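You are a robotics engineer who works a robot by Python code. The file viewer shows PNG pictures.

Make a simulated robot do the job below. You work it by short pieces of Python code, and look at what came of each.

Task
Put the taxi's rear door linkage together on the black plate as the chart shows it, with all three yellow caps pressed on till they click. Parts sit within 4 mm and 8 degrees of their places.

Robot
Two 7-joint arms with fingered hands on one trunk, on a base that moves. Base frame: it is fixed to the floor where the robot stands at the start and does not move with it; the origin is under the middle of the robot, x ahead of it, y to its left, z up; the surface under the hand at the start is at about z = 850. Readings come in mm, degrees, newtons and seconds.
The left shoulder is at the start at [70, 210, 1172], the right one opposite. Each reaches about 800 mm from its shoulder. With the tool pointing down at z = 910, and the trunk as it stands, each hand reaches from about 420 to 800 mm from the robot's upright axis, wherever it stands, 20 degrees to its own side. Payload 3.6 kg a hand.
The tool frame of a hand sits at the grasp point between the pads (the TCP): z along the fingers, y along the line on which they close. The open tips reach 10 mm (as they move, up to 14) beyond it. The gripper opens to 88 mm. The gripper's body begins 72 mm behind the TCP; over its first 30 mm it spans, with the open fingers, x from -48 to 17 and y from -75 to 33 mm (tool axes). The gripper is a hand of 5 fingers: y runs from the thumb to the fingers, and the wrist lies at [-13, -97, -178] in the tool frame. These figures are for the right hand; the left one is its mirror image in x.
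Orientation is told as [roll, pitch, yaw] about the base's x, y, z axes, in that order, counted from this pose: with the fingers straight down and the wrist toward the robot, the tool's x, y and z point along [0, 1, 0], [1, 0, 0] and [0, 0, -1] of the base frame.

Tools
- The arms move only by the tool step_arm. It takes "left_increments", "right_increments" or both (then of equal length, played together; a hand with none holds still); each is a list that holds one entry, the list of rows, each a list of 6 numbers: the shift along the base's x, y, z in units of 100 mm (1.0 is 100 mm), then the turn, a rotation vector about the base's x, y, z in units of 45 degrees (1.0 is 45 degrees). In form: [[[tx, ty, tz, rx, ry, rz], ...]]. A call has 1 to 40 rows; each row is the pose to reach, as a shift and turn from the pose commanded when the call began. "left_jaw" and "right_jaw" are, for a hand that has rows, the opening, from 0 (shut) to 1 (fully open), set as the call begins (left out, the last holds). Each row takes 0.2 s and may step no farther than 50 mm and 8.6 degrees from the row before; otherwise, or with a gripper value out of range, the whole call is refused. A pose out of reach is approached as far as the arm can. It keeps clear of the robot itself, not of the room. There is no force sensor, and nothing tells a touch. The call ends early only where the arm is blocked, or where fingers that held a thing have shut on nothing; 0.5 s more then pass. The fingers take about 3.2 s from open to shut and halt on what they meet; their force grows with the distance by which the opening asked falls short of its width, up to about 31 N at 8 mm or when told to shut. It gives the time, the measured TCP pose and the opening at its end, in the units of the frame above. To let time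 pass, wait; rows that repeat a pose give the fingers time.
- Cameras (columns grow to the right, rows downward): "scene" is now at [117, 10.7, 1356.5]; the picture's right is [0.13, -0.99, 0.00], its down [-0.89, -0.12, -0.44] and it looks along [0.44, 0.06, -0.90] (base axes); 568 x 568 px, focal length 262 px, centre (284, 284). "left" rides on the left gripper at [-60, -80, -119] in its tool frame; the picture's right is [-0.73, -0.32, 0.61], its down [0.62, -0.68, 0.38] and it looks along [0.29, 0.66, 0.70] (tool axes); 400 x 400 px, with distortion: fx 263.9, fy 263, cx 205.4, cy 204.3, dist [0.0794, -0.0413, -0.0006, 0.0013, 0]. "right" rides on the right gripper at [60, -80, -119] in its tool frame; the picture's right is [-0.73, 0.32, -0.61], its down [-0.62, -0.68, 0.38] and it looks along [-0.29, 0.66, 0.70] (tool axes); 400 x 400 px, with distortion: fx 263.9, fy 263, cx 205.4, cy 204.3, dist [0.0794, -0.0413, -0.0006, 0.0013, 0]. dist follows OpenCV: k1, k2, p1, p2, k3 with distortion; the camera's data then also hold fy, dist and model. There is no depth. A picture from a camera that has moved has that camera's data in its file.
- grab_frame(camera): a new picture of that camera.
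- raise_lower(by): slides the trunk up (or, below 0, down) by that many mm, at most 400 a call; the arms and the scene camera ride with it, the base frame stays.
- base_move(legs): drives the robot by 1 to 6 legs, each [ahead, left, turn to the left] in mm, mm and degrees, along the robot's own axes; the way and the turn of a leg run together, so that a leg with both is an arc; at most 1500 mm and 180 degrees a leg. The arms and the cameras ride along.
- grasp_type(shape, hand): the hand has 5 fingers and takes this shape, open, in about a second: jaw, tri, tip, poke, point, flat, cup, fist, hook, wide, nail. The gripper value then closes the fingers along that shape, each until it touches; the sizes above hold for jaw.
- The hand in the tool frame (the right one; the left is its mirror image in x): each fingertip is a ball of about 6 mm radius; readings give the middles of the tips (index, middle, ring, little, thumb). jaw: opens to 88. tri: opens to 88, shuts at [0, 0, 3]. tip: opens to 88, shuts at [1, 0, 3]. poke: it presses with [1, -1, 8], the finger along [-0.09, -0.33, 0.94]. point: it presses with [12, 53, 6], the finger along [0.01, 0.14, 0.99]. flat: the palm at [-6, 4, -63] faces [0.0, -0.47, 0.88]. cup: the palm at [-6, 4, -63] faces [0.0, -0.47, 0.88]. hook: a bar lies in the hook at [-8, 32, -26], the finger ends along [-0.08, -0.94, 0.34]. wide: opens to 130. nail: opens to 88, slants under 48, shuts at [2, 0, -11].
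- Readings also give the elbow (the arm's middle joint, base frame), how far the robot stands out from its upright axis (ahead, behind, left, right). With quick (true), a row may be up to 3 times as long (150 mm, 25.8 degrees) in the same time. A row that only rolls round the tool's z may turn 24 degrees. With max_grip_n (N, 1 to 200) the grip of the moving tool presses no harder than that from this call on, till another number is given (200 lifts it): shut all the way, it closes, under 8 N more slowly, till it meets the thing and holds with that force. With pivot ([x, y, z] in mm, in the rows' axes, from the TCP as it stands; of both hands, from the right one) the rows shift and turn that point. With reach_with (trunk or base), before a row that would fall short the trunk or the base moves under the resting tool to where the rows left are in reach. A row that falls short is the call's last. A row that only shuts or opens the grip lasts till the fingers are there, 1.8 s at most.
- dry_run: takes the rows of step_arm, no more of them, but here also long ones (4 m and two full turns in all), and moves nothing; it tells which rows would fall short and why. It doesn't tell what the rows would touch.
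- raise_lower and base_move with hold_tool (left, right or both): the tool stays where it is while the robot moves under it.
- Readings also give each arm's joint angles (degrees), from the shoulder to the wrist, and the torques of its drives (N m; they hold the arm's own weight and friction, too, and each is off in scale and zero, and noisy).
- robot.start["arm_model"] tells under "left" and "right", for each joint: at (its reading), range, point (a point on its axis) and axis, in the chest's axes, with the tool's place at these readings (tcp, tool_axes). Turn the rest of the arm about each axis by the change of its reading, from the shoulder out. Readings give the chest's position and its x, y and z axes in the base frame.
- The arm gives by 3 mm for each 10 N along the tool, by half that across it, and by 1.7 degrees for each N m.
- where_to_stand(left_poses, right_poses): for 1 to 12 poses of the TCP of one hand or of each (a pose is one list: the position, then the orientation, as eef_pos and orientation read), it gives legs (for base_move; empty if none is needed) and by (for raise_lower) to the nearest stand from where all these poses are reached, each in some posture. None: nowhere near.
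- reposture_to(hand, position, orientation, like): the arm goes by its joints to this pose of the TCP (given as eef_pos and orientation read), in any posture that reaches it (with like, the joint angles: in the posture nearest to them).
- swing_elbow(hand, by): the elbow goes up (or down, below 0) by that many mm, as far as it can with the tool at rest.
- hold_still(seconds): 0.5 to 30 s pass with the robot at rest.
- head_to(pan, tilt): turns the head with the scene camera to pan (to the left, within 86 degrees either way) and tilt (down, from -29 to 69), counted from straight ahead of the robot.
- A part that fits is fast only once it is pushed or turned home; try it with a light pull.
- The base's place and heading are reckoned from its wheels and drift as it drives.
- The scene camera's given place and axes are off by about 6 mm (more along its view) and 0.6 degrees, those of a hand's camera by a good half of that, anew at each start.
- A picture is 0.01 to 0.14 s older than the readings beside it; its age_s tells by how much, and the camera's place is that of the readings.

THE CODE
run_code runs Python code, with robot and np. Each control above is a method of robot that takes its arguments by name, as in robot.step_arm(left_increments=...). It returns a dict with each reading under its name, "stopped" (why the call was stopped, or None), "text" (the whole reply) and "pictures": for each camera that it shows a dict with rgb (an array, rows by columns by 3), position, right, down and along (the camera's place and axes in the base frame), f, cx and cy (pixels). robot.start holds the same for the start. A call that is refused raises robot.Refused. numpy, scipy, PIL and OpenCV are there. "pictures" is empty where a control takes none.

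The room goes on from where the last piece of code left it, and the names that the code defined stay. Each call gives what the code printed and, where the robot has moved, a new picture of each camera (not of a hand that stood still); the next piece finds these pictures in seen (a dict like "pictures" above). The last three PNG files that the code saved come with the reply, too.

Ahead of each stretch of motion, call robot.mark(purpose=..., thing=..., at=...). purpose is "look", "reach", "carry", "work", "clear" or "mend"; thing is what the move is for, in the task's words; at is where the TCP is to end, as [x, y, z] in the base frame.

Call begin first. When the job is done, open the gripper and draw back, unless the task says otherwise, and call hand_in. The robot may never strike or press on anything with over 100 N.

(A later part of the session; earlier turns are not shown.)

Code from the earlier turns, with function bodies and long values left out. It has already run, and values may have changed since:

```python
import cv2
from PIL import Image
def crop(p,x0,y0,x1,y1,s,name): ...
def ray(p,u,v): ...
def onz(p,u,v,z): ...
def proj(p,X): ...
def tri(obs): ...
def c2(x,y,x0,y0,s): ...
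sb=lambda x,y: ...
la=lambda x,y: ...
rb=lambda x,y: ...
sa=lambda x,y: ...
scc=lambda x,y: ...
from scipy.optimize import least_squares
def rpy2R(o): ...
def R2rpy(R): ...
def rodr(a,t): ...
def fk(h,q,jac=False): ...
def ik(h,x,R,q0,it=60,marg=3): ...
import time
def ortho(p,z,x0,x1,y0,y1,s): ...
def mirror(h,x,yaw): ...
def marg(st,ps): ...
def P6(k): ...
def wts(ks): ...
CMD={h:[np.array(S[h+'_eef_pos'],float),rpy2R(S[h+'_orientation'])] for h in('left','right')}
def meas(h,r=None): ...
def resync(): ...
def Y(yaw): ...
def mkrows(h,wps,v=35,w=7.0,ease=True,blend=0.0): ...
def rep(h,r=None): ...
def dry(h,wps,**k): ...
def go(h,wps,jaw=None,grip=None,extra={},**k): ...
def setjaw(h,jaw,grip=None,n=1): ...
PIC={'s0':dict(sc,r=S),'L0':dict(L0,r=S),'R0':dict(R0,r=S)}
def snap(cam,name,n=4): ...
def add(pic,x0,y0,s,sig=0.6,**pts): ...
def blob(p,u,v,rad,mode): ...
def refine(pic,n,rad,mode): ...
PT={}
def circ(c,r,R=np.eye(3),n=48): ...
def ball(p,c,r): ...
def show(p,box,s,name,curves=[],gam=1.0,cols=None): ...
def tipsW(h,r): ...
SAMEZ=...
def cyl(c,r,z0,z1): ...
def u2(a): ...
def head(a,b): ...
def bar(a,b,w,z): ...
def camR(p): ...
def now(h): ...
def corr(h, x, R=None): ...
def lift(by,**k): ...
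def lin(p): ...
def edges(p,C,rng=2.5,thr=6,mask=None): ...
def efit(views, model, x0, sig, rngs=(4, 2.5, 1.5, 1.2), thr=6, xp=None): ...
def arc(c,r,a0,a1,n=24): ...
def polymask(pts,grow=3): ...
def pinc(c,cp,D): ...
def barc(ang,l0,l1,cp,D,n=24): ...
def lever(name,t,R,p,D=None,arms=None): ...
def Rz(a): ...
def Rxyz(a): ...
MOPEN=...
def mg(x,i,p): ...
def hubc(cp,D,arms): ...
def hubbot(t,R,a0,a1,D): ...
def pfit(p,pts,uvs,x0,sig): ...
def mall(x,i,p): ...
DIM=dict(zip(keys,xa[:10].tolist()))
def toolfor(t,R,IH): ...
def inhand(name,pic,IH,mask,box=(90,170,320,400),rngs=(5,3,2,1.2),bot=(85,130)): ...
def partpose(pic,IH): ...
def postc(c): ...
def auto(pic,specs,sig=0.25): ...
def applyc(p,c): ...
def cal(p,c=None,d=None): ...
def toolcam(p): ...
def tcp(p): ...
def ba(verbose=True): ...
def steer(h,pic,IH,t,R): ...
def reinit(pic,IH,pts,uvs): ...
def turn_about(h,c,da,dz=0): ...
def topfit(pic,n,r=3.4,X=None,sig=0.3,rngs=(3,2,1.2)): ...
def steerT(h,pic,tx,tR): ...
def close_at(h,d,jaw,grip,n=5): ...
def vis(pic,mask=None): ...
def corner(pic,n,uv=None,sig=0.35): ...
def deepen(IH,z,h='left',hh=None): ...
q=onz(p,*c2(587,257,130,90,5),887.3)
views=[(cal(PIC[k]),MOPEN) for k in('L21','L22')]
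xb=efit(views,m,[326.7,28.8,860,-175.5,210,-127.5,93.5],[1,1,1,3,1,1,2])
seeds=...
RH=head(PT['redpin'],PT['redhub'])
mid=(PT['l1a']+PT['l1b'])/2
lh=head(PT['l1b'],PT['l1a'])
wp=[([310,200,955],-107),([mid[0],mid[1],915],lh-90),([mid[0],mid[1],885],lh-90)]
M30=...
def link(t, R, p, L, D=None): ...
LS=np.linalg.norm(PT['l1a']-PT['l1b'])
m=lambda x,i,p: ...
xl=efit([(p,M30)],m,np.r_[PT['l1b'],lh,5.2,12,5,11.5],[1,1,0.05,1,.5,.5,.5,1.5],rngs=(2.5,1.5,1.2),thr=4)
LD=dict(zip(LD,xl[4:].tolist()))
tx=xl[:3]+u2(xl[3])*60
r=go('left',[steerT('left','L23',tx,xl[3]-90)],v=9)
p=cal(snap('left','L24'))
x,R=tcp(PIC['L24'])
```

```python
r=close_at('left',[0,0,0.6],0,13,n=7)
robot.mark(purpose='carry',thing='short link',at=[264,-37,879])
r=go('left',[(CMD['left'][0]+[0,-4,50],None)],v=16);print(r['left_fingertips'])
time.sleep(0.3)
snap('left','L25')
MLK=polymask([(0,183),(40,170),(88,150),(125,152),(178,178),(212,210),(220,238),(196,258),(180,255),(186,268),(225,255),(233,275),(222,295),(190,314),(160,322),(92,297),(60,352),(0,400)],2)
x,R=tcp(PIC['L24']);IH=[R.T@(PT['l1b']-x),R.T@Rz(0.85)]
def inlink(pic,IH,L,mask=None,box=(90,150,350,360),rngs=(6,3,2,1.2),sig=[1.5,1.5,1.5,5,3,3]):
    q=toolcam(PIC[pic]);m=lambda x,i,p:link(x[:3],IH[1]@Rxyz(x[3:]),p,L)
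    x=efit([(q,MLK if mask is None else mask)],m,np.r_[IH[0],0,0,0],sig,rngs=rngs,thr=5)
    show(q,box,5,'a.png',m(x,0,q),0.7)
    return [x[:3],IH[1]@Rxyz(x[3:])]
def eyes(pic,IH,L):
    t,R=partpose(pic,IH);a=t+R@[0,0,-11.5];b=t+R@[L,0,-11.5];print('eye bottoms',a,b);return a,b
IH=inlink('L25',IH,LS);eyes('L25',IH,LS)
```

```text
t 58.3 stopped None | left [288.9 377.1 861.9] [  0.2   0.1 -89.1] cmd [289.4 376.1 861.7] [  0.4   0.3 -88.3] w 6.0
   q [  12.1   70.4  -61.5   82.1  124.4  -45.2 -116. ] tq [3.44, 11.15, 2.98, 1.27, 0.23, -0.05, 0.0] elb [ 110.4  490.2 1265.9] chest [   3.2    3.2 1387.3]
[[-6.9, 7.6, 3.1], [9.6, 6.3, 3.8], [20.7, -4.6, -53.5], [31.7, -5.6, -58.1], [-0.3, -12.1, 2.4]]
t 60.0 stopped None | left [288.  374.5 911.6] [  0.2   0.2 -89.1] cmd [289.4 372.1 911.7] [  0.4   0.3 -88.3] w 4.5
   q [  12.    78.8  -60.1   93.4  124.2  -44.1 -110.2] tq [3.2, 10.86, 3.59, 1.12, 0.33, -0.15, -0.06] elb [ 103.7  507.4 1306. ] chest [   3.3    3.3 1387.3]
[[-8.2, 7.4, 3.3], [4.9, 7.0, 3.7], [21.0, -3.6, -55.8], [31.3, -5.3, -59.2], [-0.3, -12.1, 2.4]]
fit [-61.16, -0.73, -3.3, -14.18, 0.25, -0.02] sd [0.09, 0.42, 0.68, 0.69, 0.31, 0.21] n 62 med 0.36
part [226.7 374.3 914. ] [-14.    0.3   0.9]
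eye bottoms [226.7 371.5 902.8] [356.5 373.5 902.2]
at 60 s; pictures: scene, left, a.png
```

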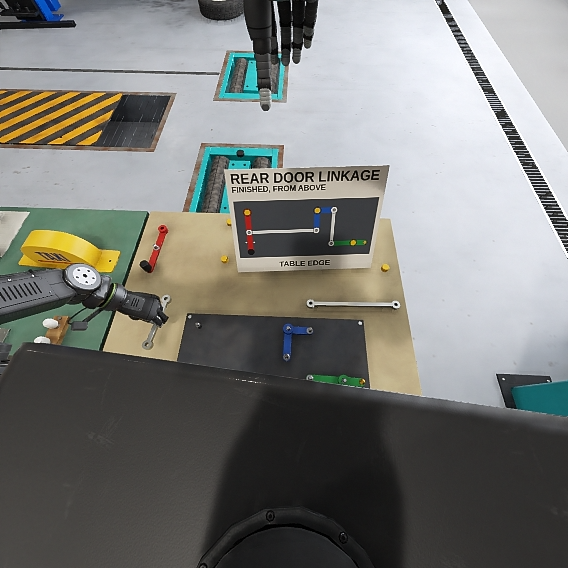

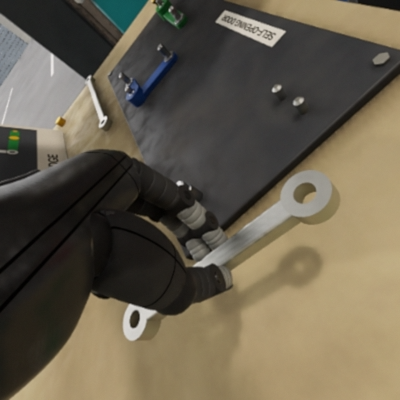

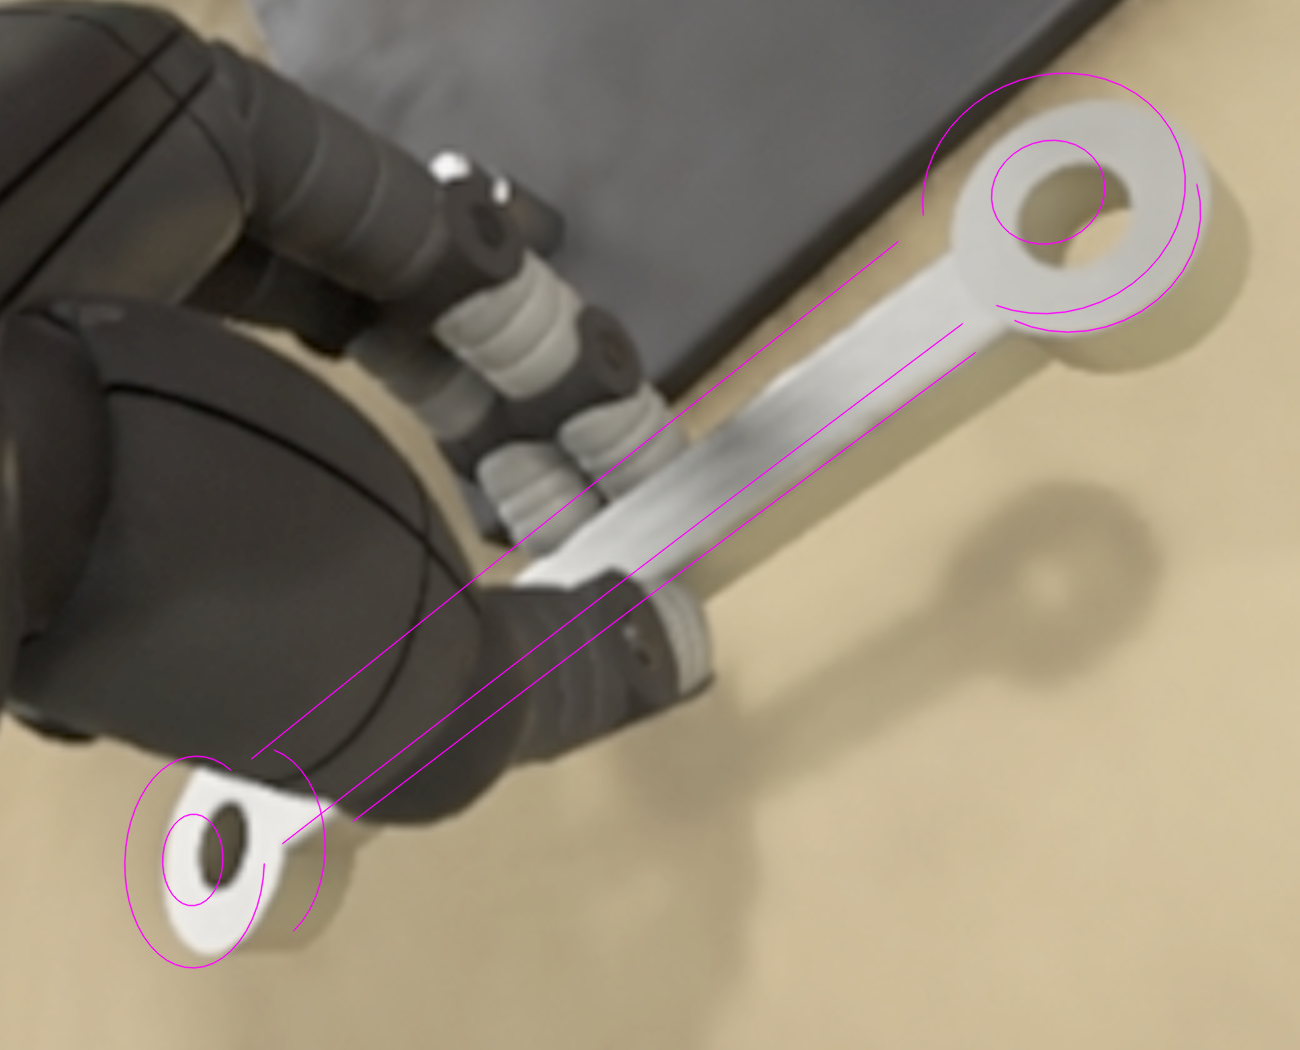

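```python
x,R=tcp(PIC['L24']);IH=[R.T@(PT['l1b']-x)+[0,-2,2],R.T@Rz(0.85)]
def reinit2(pic,IH,L,uvs):
    q=toolcam(PIC[pic]);pts=np.array([[0,0,0],[L,0,0.]])[:len(uvs)]
    f=lambda x:np.r_[(proj(q,pts@(IH[1]@Rxyz(x[3:])).T+x[:3])-uvs).ravel()/0.4,(x-np.r_[IH[0],0,0,0])/[2,2,2,1,3,2]]
    x=least_squares(f,np.r_[IH[0],0,0,0]).x;return [x[:3],IH[1]@Rxyz(x[3:])]
IH=reinit2('L25',IH,LS,[c2(1074,215,90,150,5),c2(223,845,90,150,5)])
MLK=polymask([(0,183),(40,170),(88,150),(125,152),(178,178),(212,210),(228,238),(198,262),(180,255),(186,268),(213,263),(228,270),(233,287),(200,302),(185,314),(165,315),(92,297),(60,352),(0,400)],2)
IH=inlink('L25',IH,LS,rngs=(3,2,1.5,1.2),sig=[3,3,3,6,4,4]);eyes('L25',IH,LS);print('mid',IH[0]+IH[1]@[61,0,0])
s=cal(snap('scene','s25'));t,R=partpose('L25',IH)
show(s,(130,285,190,355),14,'b.png',link(t,R,s,LS)[:4])
```

```text
fit [-61.4, -5.42, -4.54, 0.42, 1.73, -1.0] sd [0.03, 0.14, 0.23, 0.24, 0.1, 0.06] n 195 med 0.20
part [226.4 379.  915.2] [ 0.5  2.9 -2. ]
eye bottoms [225.8 379.1 903.8] [355.4 374.7 897.2]
mid [-0.6 -2.4 -1.3]
part [226.4 379.  915.2] [ 0.5  2.9 -2. ]
at 60 s; pictures: a.png, b.png
```

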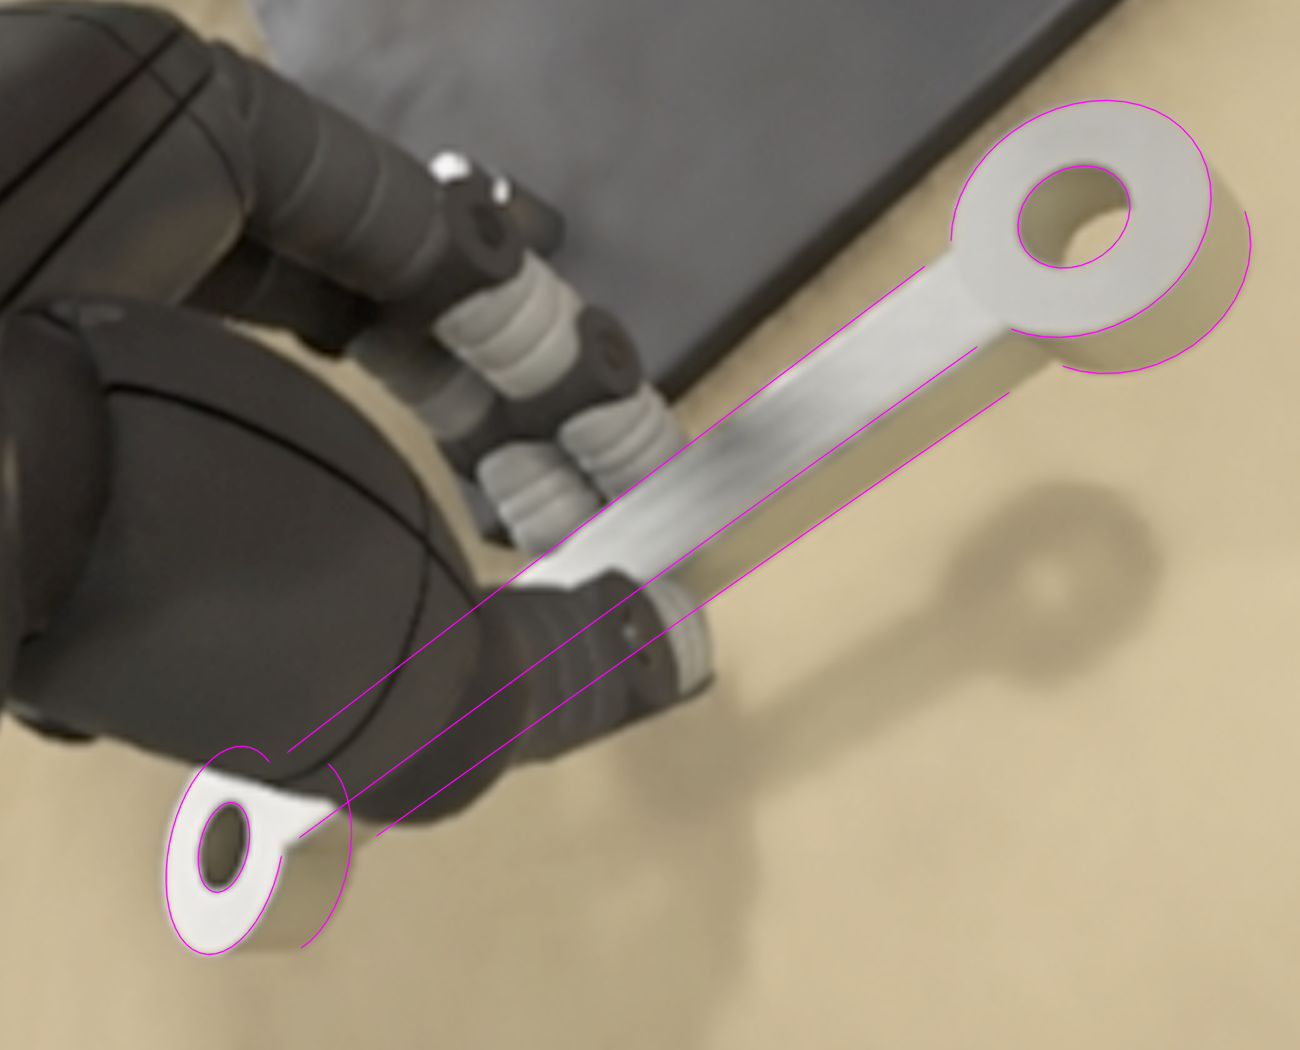

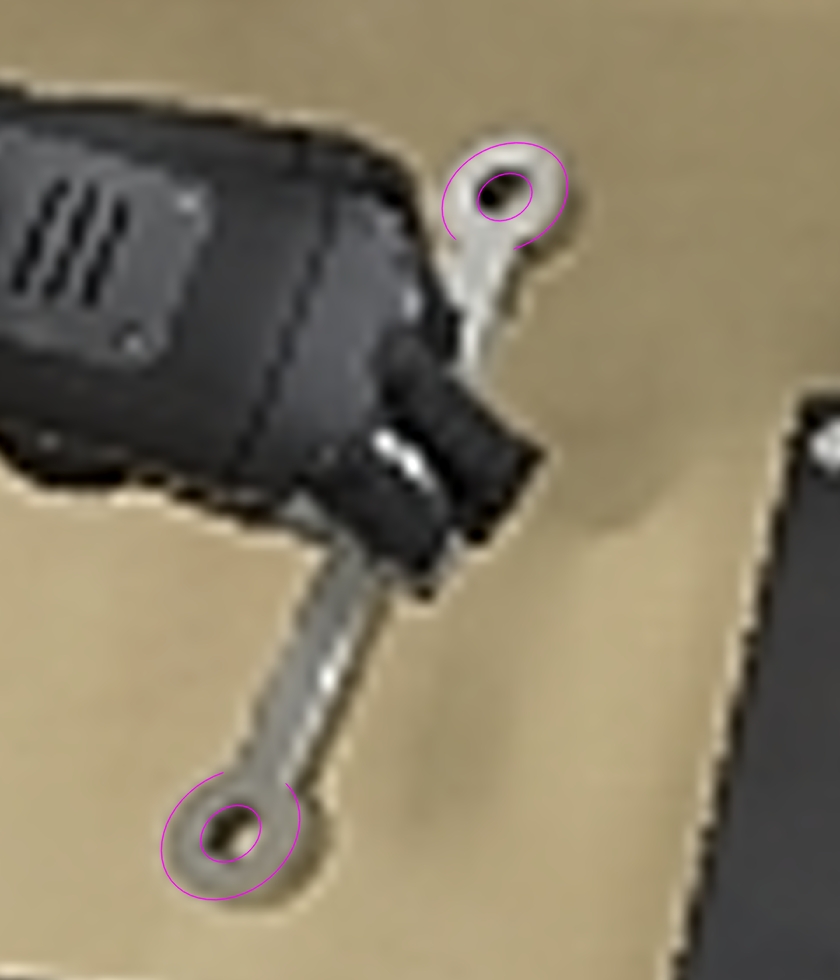

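```python
def linkpose(a_bot,hd,tilt):
    R=Rz(hd)@Rxyz([0,-tilt,0]);return np.array(a_bot,float)+R@[0,0,11.5],R
hd=head(PT['pinG'],PT['pinBS'])
t,R=linkpose(PT['pinG']+[0,0,14],hd,3)
tx,tR=toolfor(t,R,IH);print(hd,tx,R2rpy(tR))
wp=[([285,300,940],None),(tx+[0,30,28],tR),(tx,tR)]
dry('left',wp+[(tx-[0,0,35],tR)],blend=1.0,v=40)
r=go('left',wp,blend=1.0,v=40);print(r['left_fingertips'])
time.sleep(0.5)
p=cal(snap('left','L26'));vis('L26')
IH=inlink('L26',IH,LS,rngs=(4,2,1.5,1.2),sig=[3,3,3,6,4,4]);eyes('L26',IH,LS)
def pinv(c): return [circ(c,3.5),circ(c-[0,0,1.2],4.7),circ(c-[0,0,18],4.7),circ(c-[0,0,18],8.9)]
show(p,(90,150,350,360),5,'b.png',pinv(PT['pinG'])+pinv(PT['pinBS']),0.7)
```

```text
4.904988027697078 [266.3 -39.7 914.4] [  6.   -0.5 -82.2]
14 rows: every row is in reach
left fingertips at the last pose, as now bent (base frame): [[258.0, -46.0, 876.0], [271.0, -45.0, 877.0], [279.0, -32.0, 936.0], [289.0, -30.0, 941.0], [264.0, -27.0, 876.0]]
t 63.0 stopped None | left [265.1 -36.3 914.7] [  5.7  -0.9 -83. ] cmd [266.3 -39.7 914.4] [  6.   -0.5 -82.2] w 6.2
   q [ 12.8  28.5 -69.7 114.1  24.9 -53.2 -14.6] tq [3.26, 0.62, 2.13, 6.81, -0.07, 0.63, 0.0] elb [ 143.9  332.3 1113.5] chest [   2.7   -0.2 1386.1]
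[[-6.4, 9.0, 3.1], [9.8, 6.8, 3.1], [21.0, -3.6, -55.8], [31.3, -5.3, -59.2], [-0.5, -10.9, 3.4]]
l2a (np.float64(133.8), np.float64(364.4)); postC (np.float64(256.6), np.float64(127.1)); plNR (np.float64(285.6), np.float64(67.9)); boltNR (np.float64(276.9), np.float64(75.4)); pinBL (np.float64(305.0), np.float64(375.5)); pinG (np.float64(319.3), np.float64(210.3)); 
fit [-60.75, -0.08, 2.93, -2.4, -2.19, 1.43] sd [0.11, 0.36, 0.64, 0.66, 0.32, 0.17] n 50 med 0.40
part [204.5 -45.6 906.1] [-2.7 -4.8  5.5]
eye bottoms [205.5 -46.1 894.6] [334.2 -33.7 905.4]
at 63 s; pictures: scene, left, a.png, b.png
```

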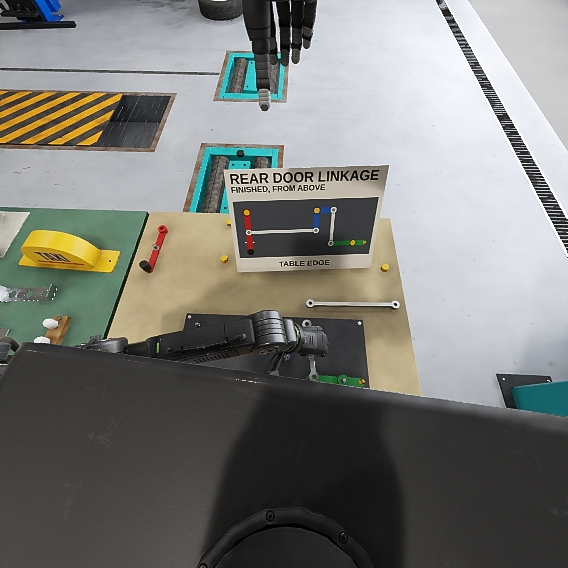

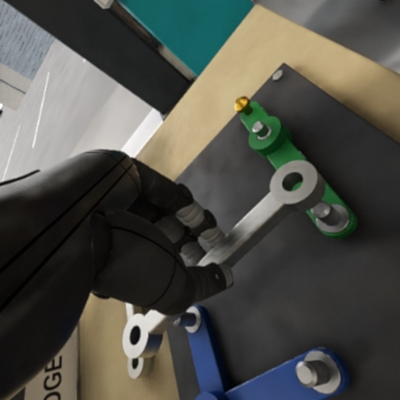

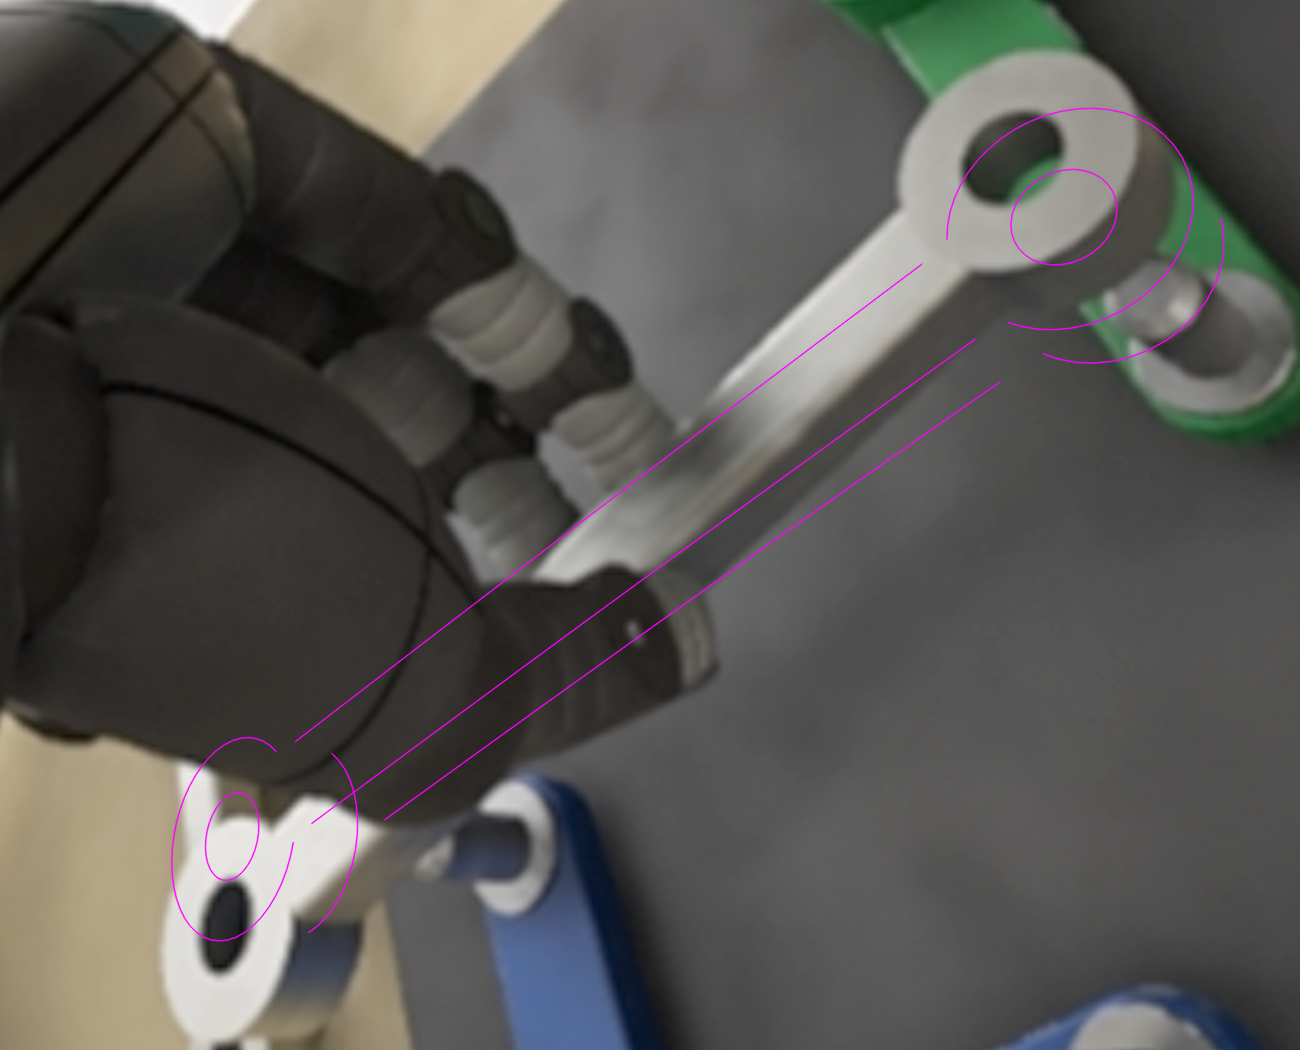

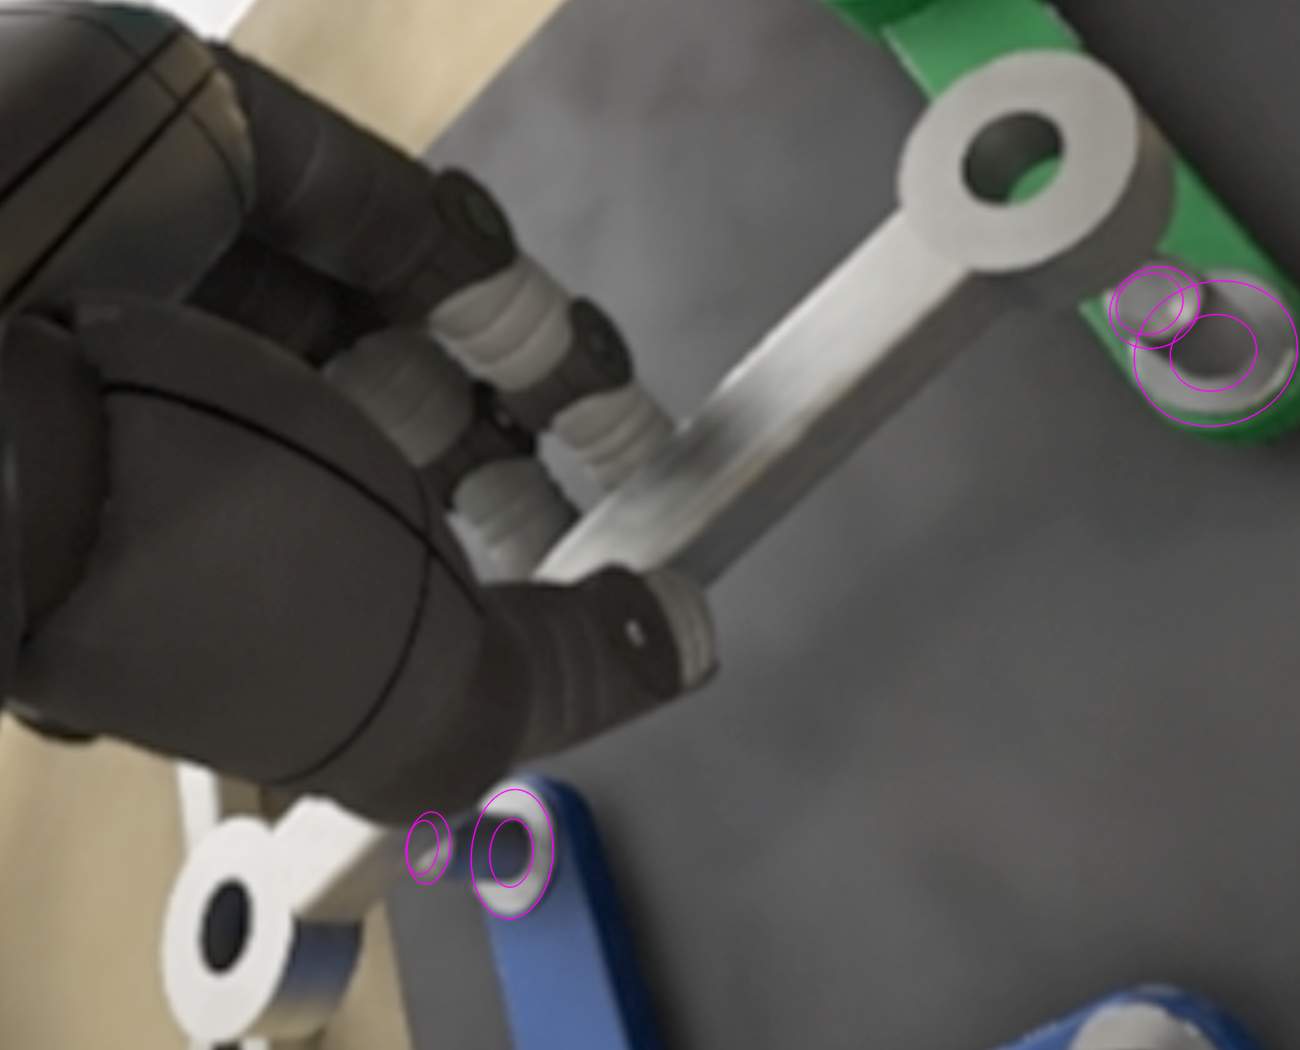

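```python
p2=snap('left','tmp');print('diff',np.abs(p2['rgb'].astype(float)-PIC['L26']['rgb']).max(),p2['position']-PIC['L26']['position'])
auto('L26',[('boltNR',None,9,'b')],0.4)
p=cal(PIC['L26'])
ims=[show(p,b,12,None,[],0.7) for b in((295,190,355,240),(160,295,220,345),(285,345,345,395),(230,105,290,155))]
Image.fromarray(np.vstack([np.hstack(ims[:2]),np.hstack(ims[2:])])).save('b.png')
x,R=tcp(PIC['L25']);IH=[np.array([-61.4,0,-4.5]),R.T@Rxyz([0.5,2.9,3])]
IH=reinit2('L26',IH,LS,[c2(1012,159,90,150,5),c2(226,926,90,150,5)])
IH=inlink('L26',IH,LS,rngs=(3,2,1.5,1.2),sig=[3,3,3,6,4,4],box=(90,150,350,380));eyes('L26',IH,LS);print('mid',IH[0]+IH[1]@[61,0,0])
```

```text
diff 6.0 [0. 0. 0.]
boltNR 273.7 71.8 d 15.1 BAD [-3.3 -3.6]
fit [-60.73, 4.41, -4.02, 0.09, -1.3, 1.02] sd [0.03, 0.16, 0.23, 0.24, 0.11, 0.08] n 204 med 0.19
part [204.3 -50.1 913.1] [-0.9 -3.2 12.9]
eye bottoms [205.  -50.1 901.6] [331.3 -21.2 908.8]
mid [-0.1 -1.9 -1.6]
at 63 s; pictures: b.png, a.png
```

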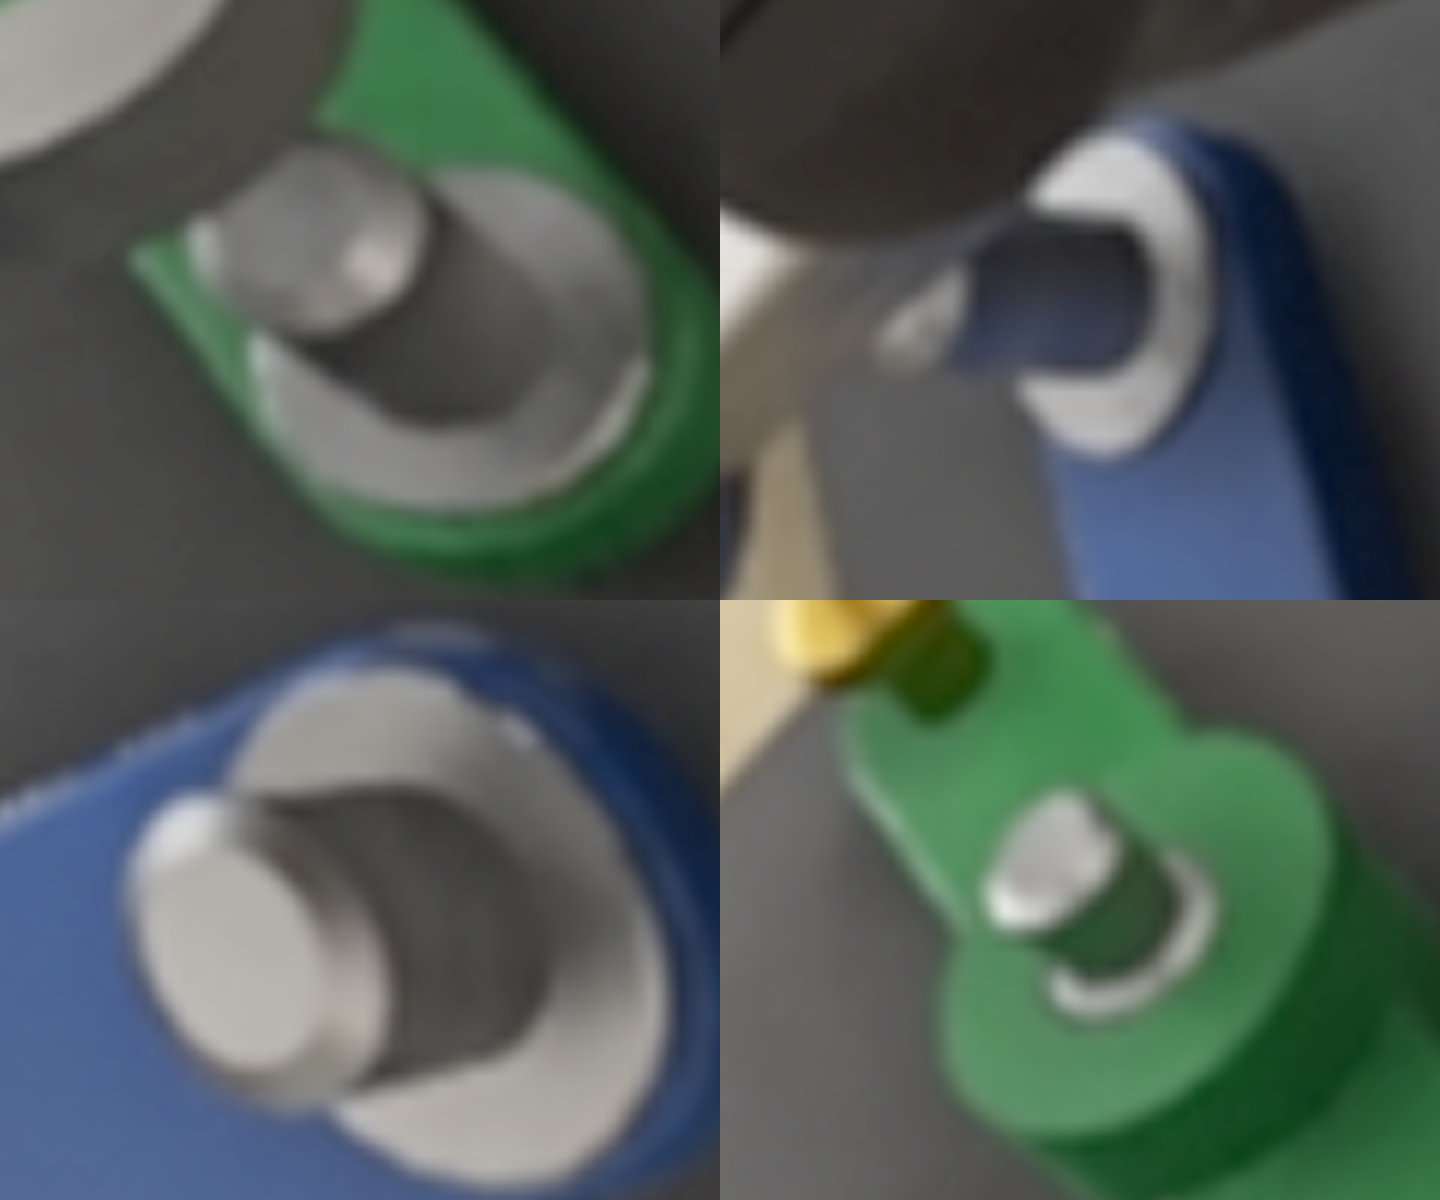

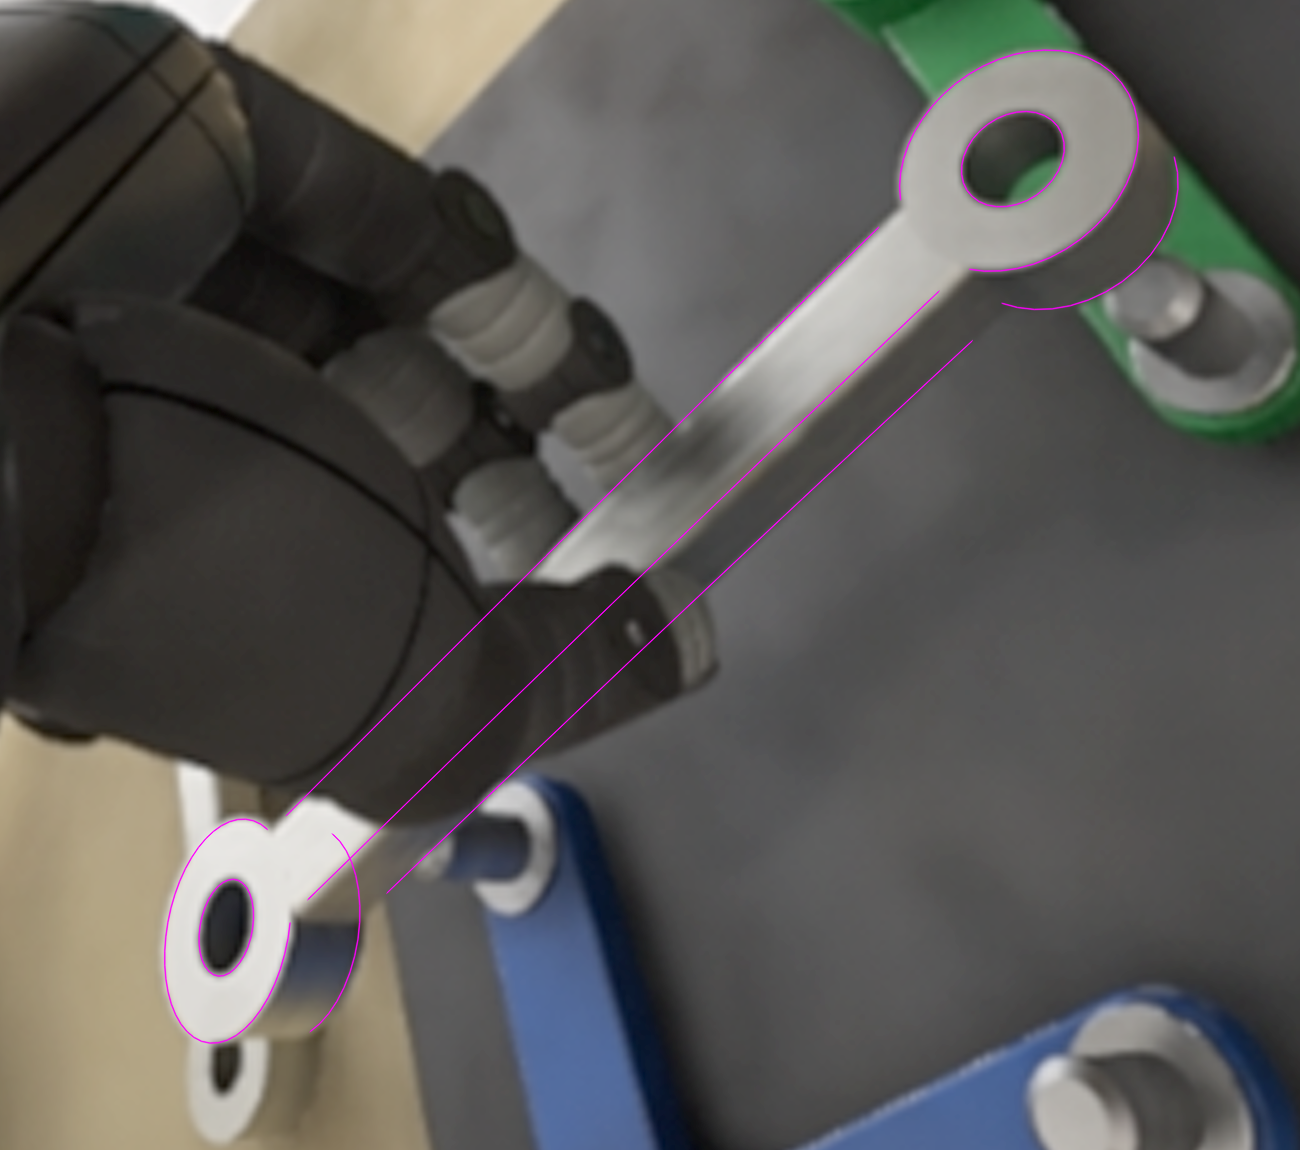

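```python
add('L26',295,190,12,sig=0.3,pinG=(300,230));add('L26',285,345,12,sig=0.3,pinBL=(232,358));add('L26',230,105,12,sig=0.3,postC=(325,255));add('L26',0,0,1,sig=0.6,boltNR=(277,74.5))
ba(['L26','pinG','pinBL','pinBS','postB','postC'])
def pinfit(pic,c,mask=None,name=None):
    p=cal(PIC[pic]);z0=c[2]-DIM['zp']
    def m(x,i,p):
        t=np.r_[x[:2],z0];return [q+t for q in pinc(np.zeros(3),p['position']-t,dict(DIM,rw=x[2]))]
    x=efit([(p,mask)],m,np.r_[c[:2],8.9],[3,3,0.2],rngs=(3,2,1.2));u,v=proj(p,np.r_[x[:2],c[2]-12])[0]
    return np.r_[x[:2],c[2]],show(p,(int(u)-30,int(v)-30,int(u)+30,int(v)+30),8,name,m(x,0,p),0.7)
def linkmask(pic,IH,L):
    q=toolcam(PIC[pic]);m=np.zeros((400,400),np.uint8)
    for P in [np.vstack(cyl([e,0],12,0,-11.5)) for e in(0,L)]+[np.array([[a,b,c] for a in np.linspace(0,L,8) for b in(-5.5,5.5) for c in(0,-11.5)])]:
        uv=proj(q,P@IH[1].T+IH[0]);cv2.fillConvexPoly(m,cv2.convexHull(np.round(uv).astype(np.int32)),1)
    return cv2.dilate(m,np.ones((5,5),np.uint8))>0
mk=MLK|linkmask('L26',IH,LS)
res=[pinfit('L26',PT[n],mk) for n in('pinG','pinBS','pinBL')];Image.fromarray(np.hstack([a[1] for a in res])).save('b.png')
pG,pB=res[0][0],res[1][0]
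IH=inlink('L26',IH,LS,rngs=(2,1.5,1.2),sig=[3,3,3,6,4,4],box=(90,150,350,380));eyes('L26',IH,LS)
hd=head(pG,pB);print(hd,np.linalg.norm(pG-pB))
r=go('left',[steer('left','L26',IH,*linkpose(pG+[0,0,4],hd,3))],v=5,w=2.2);print(r['left_fingertips'])
time.sleep(0.4)
snap('left','L27')
def eyeblobs(pic,guess):
    p=PIC[pic];g=p['rgb'].astype(np.float32).mean(2);out=[]
    for (u,v),ref in zip(guess,REF):
        tpl,(du,dv),mask=ref;h,w=tpl.shape;x0=int(max(0,u-w/2-22));y0=int(max(0,v-h/2-22));sub=g[y0:y0+h+44,x0:x0+w+44]
        cc=cv2.matchTemplate(sub,tpl,cv2.TM_CCOEFF_NORMED,mask=mask);cc[~np.isfinite(cc)]=0;j,i=np.unravel_index(cc.argmax(),cc.shape);out.append((x0+i+du,y0+j+dv))
    return out
def mkref(pic,IH,L):
    q=toolcam(PIC[pic]);g=q['rgb'].astype(np.float32).mean(2);out=[]
    for e in(0,L):
        c=proj(q,IH[0]+IH[1]@[e,0,0])[0];uv=proj(q,circ([e,0,0],13.5)@IH[1].T+IH[0]);a=np.maximum(np.floor(uv.min(0)).astype(int),0);b=np.minimum(np.ceil(uv.max(0)).astype(int),399)
        m=np.zeros((400,400),np.uint8);cv2.fillConvexPoly(m,np.round(uv).astype(np.int32),1)
        out.append((g[a[1]:b[1],a[0]:b[0]].copy(),c-a,m[a[1]:b[1],a[0]:b[0]].astype(np.float32)))
    return out
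REF=mkref('L26',IH,LS)
def track(pic,IH,L,box=(90,150,350,380)):
    q=toolcam(PIC[pic]);gs=proj(q,np.array([[0,0,0],[L,0,0.]])@IH[1].T+IH[0]);uv=eyeblobs(pic,gs);print('moved px',np.array(uv)-gs)
    IH=reinit2(pic,IH,L,uv);return inlink(pic,IH,L,rngs=(3,2,1.5,1.2),sig=[3,3,3,6,4,4],box=box)
IH=track('L27',IH,LS);eyes('L27',IH,LS)
mk=MLK|linkmask('L27',IH,LS)
res=[pinfit('L27',c,mk) for c in(pG,pB,PT['pinBL'])];Image.fromarray(np.hstack([a[1] for a in res])).save('c.png')
```

```text
left [0.06, -2.1, 2.6, 0.07, 0.07, 0.04] [0.34, 0.33, 0.49, 0.07, 0.07, 0.06]
right [0.3, 2.5, 1.22, -0.25, 0.09, 0.13] [1.31, 1.35, 1.01, 0.18, 0.19, 0.15]
scene [-1.65, -0.41, -7.32, 0.0, -0.03, 0.0] [1.28, 1.37, 0.87, 0.15, 0.13, 0.11]
L26 rms 0.10 [0.09, 0.37, 0.09, -0.08, -0.01, -0.04] []
R0 rms 0.29 [0.01, 0.1, 0.05, -0.04, 0.01, 0.02] [('cap2', [1.2, -0.0])]
pinBL [250.83, 23.0, 887.11] [0.3 0.3 0.5]
pinBS [330.21, -31.85, 887.06] [0.3 0.5 0.5]
pinG [205.01, -42.75, 887.01] [0.3 0.3 0.5]
postB [326.82, 28.73, 887.49] [0.2 0.4 0.6]
postC [209.85, -127.79, 887.63] [0.3 0.3 0.5]
fit [204.97, -43.45, 8.95] sd [0.06, 0.11, 0.08] n 50 med 0.28
fit [330.05, -31.9, 8.93] sd [0.11, 0.1, 0.09] n 24 med 0.07
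fit [250.78, 22.83, 8.97] sd [0.05, 0.04, 0.04] n 55 med 0.31
fit [-60.72, 4.36, -4.01, -0.05, -0.0, 0.01] sd [0.03, 0.16, 0.23, 0.24, 0.11, 0.08] n 204 med 0.19
part [204.6 -49.7 912.8] [-0.9 -3.2 12.9]
eye bottoms [205.3 -49.7 901.3] [331.6 -20.7 908.6]
5.273950275825029 125.60305832029736
t 64.7 stopped None | left [266.  -40.7 903.3] [  5.4   0.2 -90.5] cmd [267.1 -41.6 903.9] [  5.7   0.3 -89.9] w 6.2
   q [ 17.2  27.9 -73.  110.3  32.3 -52.  -22.3] tq [4.25, 1.1, 1.99, 6.87, 0.08, 0.53, -0.04] elb [ 162.9  332.4 1120.5] chest [   2.7   -0.2 1386. ]
[[-6.4, 9.0, 3.1], [9.8, 6.8, 3.1], [21.0, -3.6, -55.8], [31.3, -5.3, -59.2], [-0.6, -11.9, 3.4]]
moved px [[ 1.  2.]
 [-1. -1.]]
fit [-60.47, 2.85, -4.14, -0.42, 0.54, -0.39] sd [0.03, 0.16, 0.23, 0.24, 0.11, 0.07] n 207 med 0.19
part [205.  -42.7 902. ] [-0.2 -3.2  4.3]
eye bottoms [205.6 -42.7 890.5] [334.9 -32.9 897.6]
fit [205.75, -42.56, 8.58] sd [0.09, 0.17, 0.12] n 15 med 0.18
fit [331.61, -31.99, 9.01] sd [0.08, 0.05, 0.05] n 41 med 0.11
fit [251.99, 23.07, 8.9] sd [0.04, 0.03, 0.04] n 56 med 0.27
at 65 s; pictures: scene, left, b.png, a.png, c.png
```

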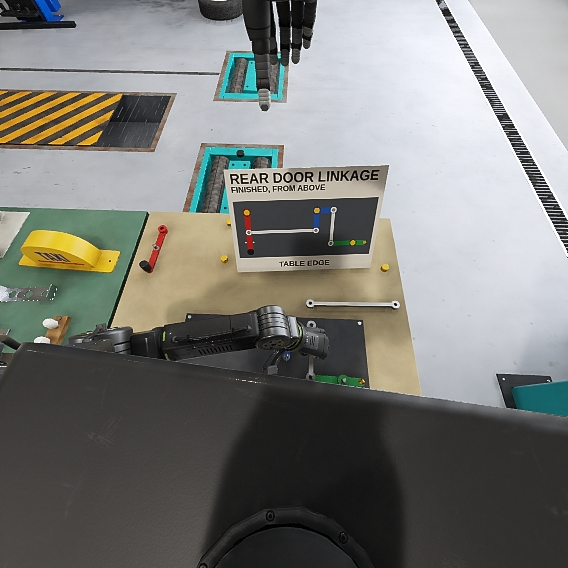

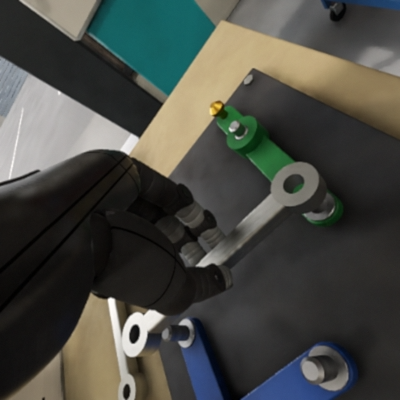

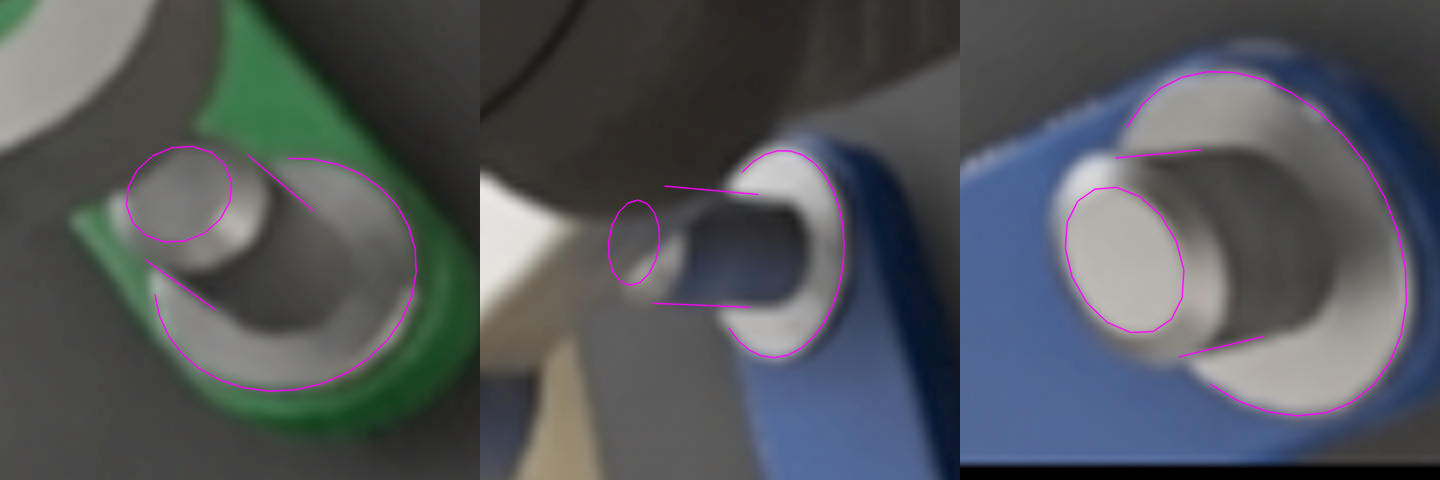

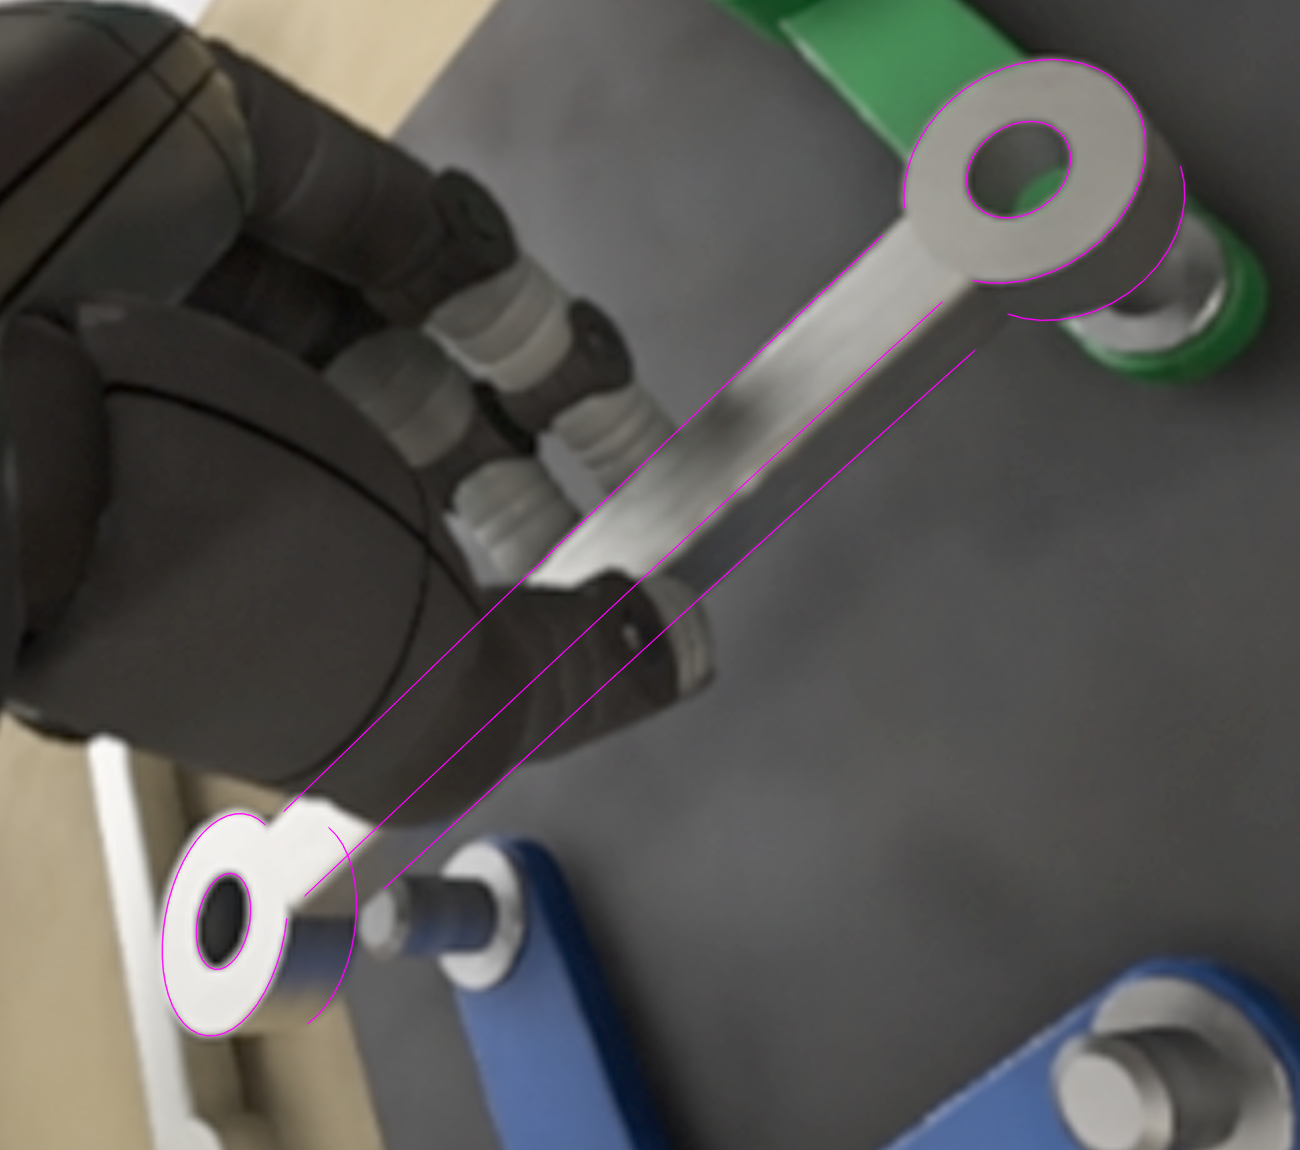

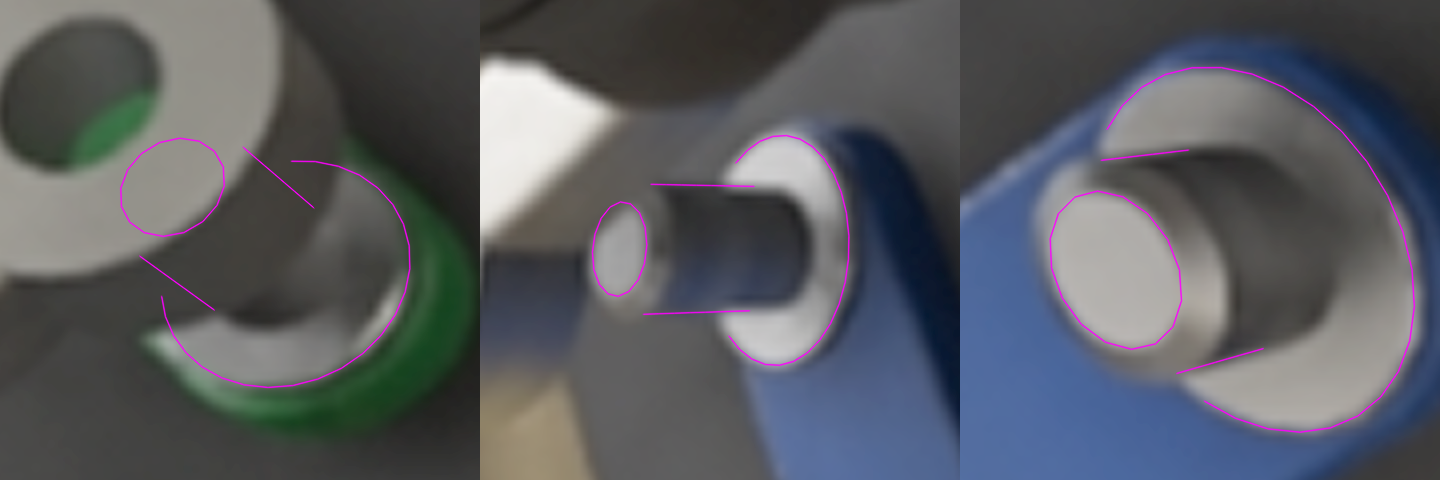

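```python
pG,pB,pL=[a[0] for a in res]
r=go('left',[(CMD['left'][0]+[0.2,0,-8],None)],v=3.5);print(r['left_fingertips'])
time.sleep(0.2)
snap('left','L28');REF=mkref('L27',IH,LS)
IH=track('L28',IH,LS);a,b=eyes('L28',IH,LS)
mk=MLK|linkmask('L28',IH,LS)
res=[pinfit('L28',c,mk) for c in(pG,pB,pL)];Image.fromarray(np.hstack([a[1] for a in res])).save('c.png')
```

```text
t 66.2 stopped None | left [265.1 -42.  896.4] [  5.4   0.2 -90.5] cmd [267.3 -41.6 895.9] [  5.7   0.3 -89.9] w 7.2
   q [ 17.1  27.5 -73.3 108.6  32.4 -50.8 -23. ] tq [3.8, 0.36, 2.36, 6.99, -0.04, 0.66, 0.03] elb [ 159.4  327.9 1116. ] chest [   2.8   -0.1 1386. ]
[[-6.8, 8.2, 3.7], [11.4, 5.2, 1.7], [21.0, -3.6, -55.8], [31.3, -5.3, -59.2], [2.7, -12.1, 3.6]]
moved px [[ 0.  4.]
 [-4.  2.]]
fit [-58.98, 1.91, -2.74, -1.41, -0.28, 0.21] sd [0.03, 0.17, 0.25, 0.29, 0.12, 0.08] n 207 med 0.25
part [206.4 -41.5 893.2] [-1.7 -4.4  4.1]
eye bottoms [207.3 -41.8 881.8] [336.4 -32.5 891.8]
fit [207.08, -42.4, 8.86] sd [0.16, 0.22, 0.2] n 8 med 0.05
fit [331.25, -31.1, 8.91] sd [0.1, 0.09, 0.07] n 25 med 0.07
fit [251.76, 23.8, 8.88] sd [0.04, 0.03, 0.04] n 55 med 0.26
at 66 s; pictures: scene, left, a.png, c.png
```

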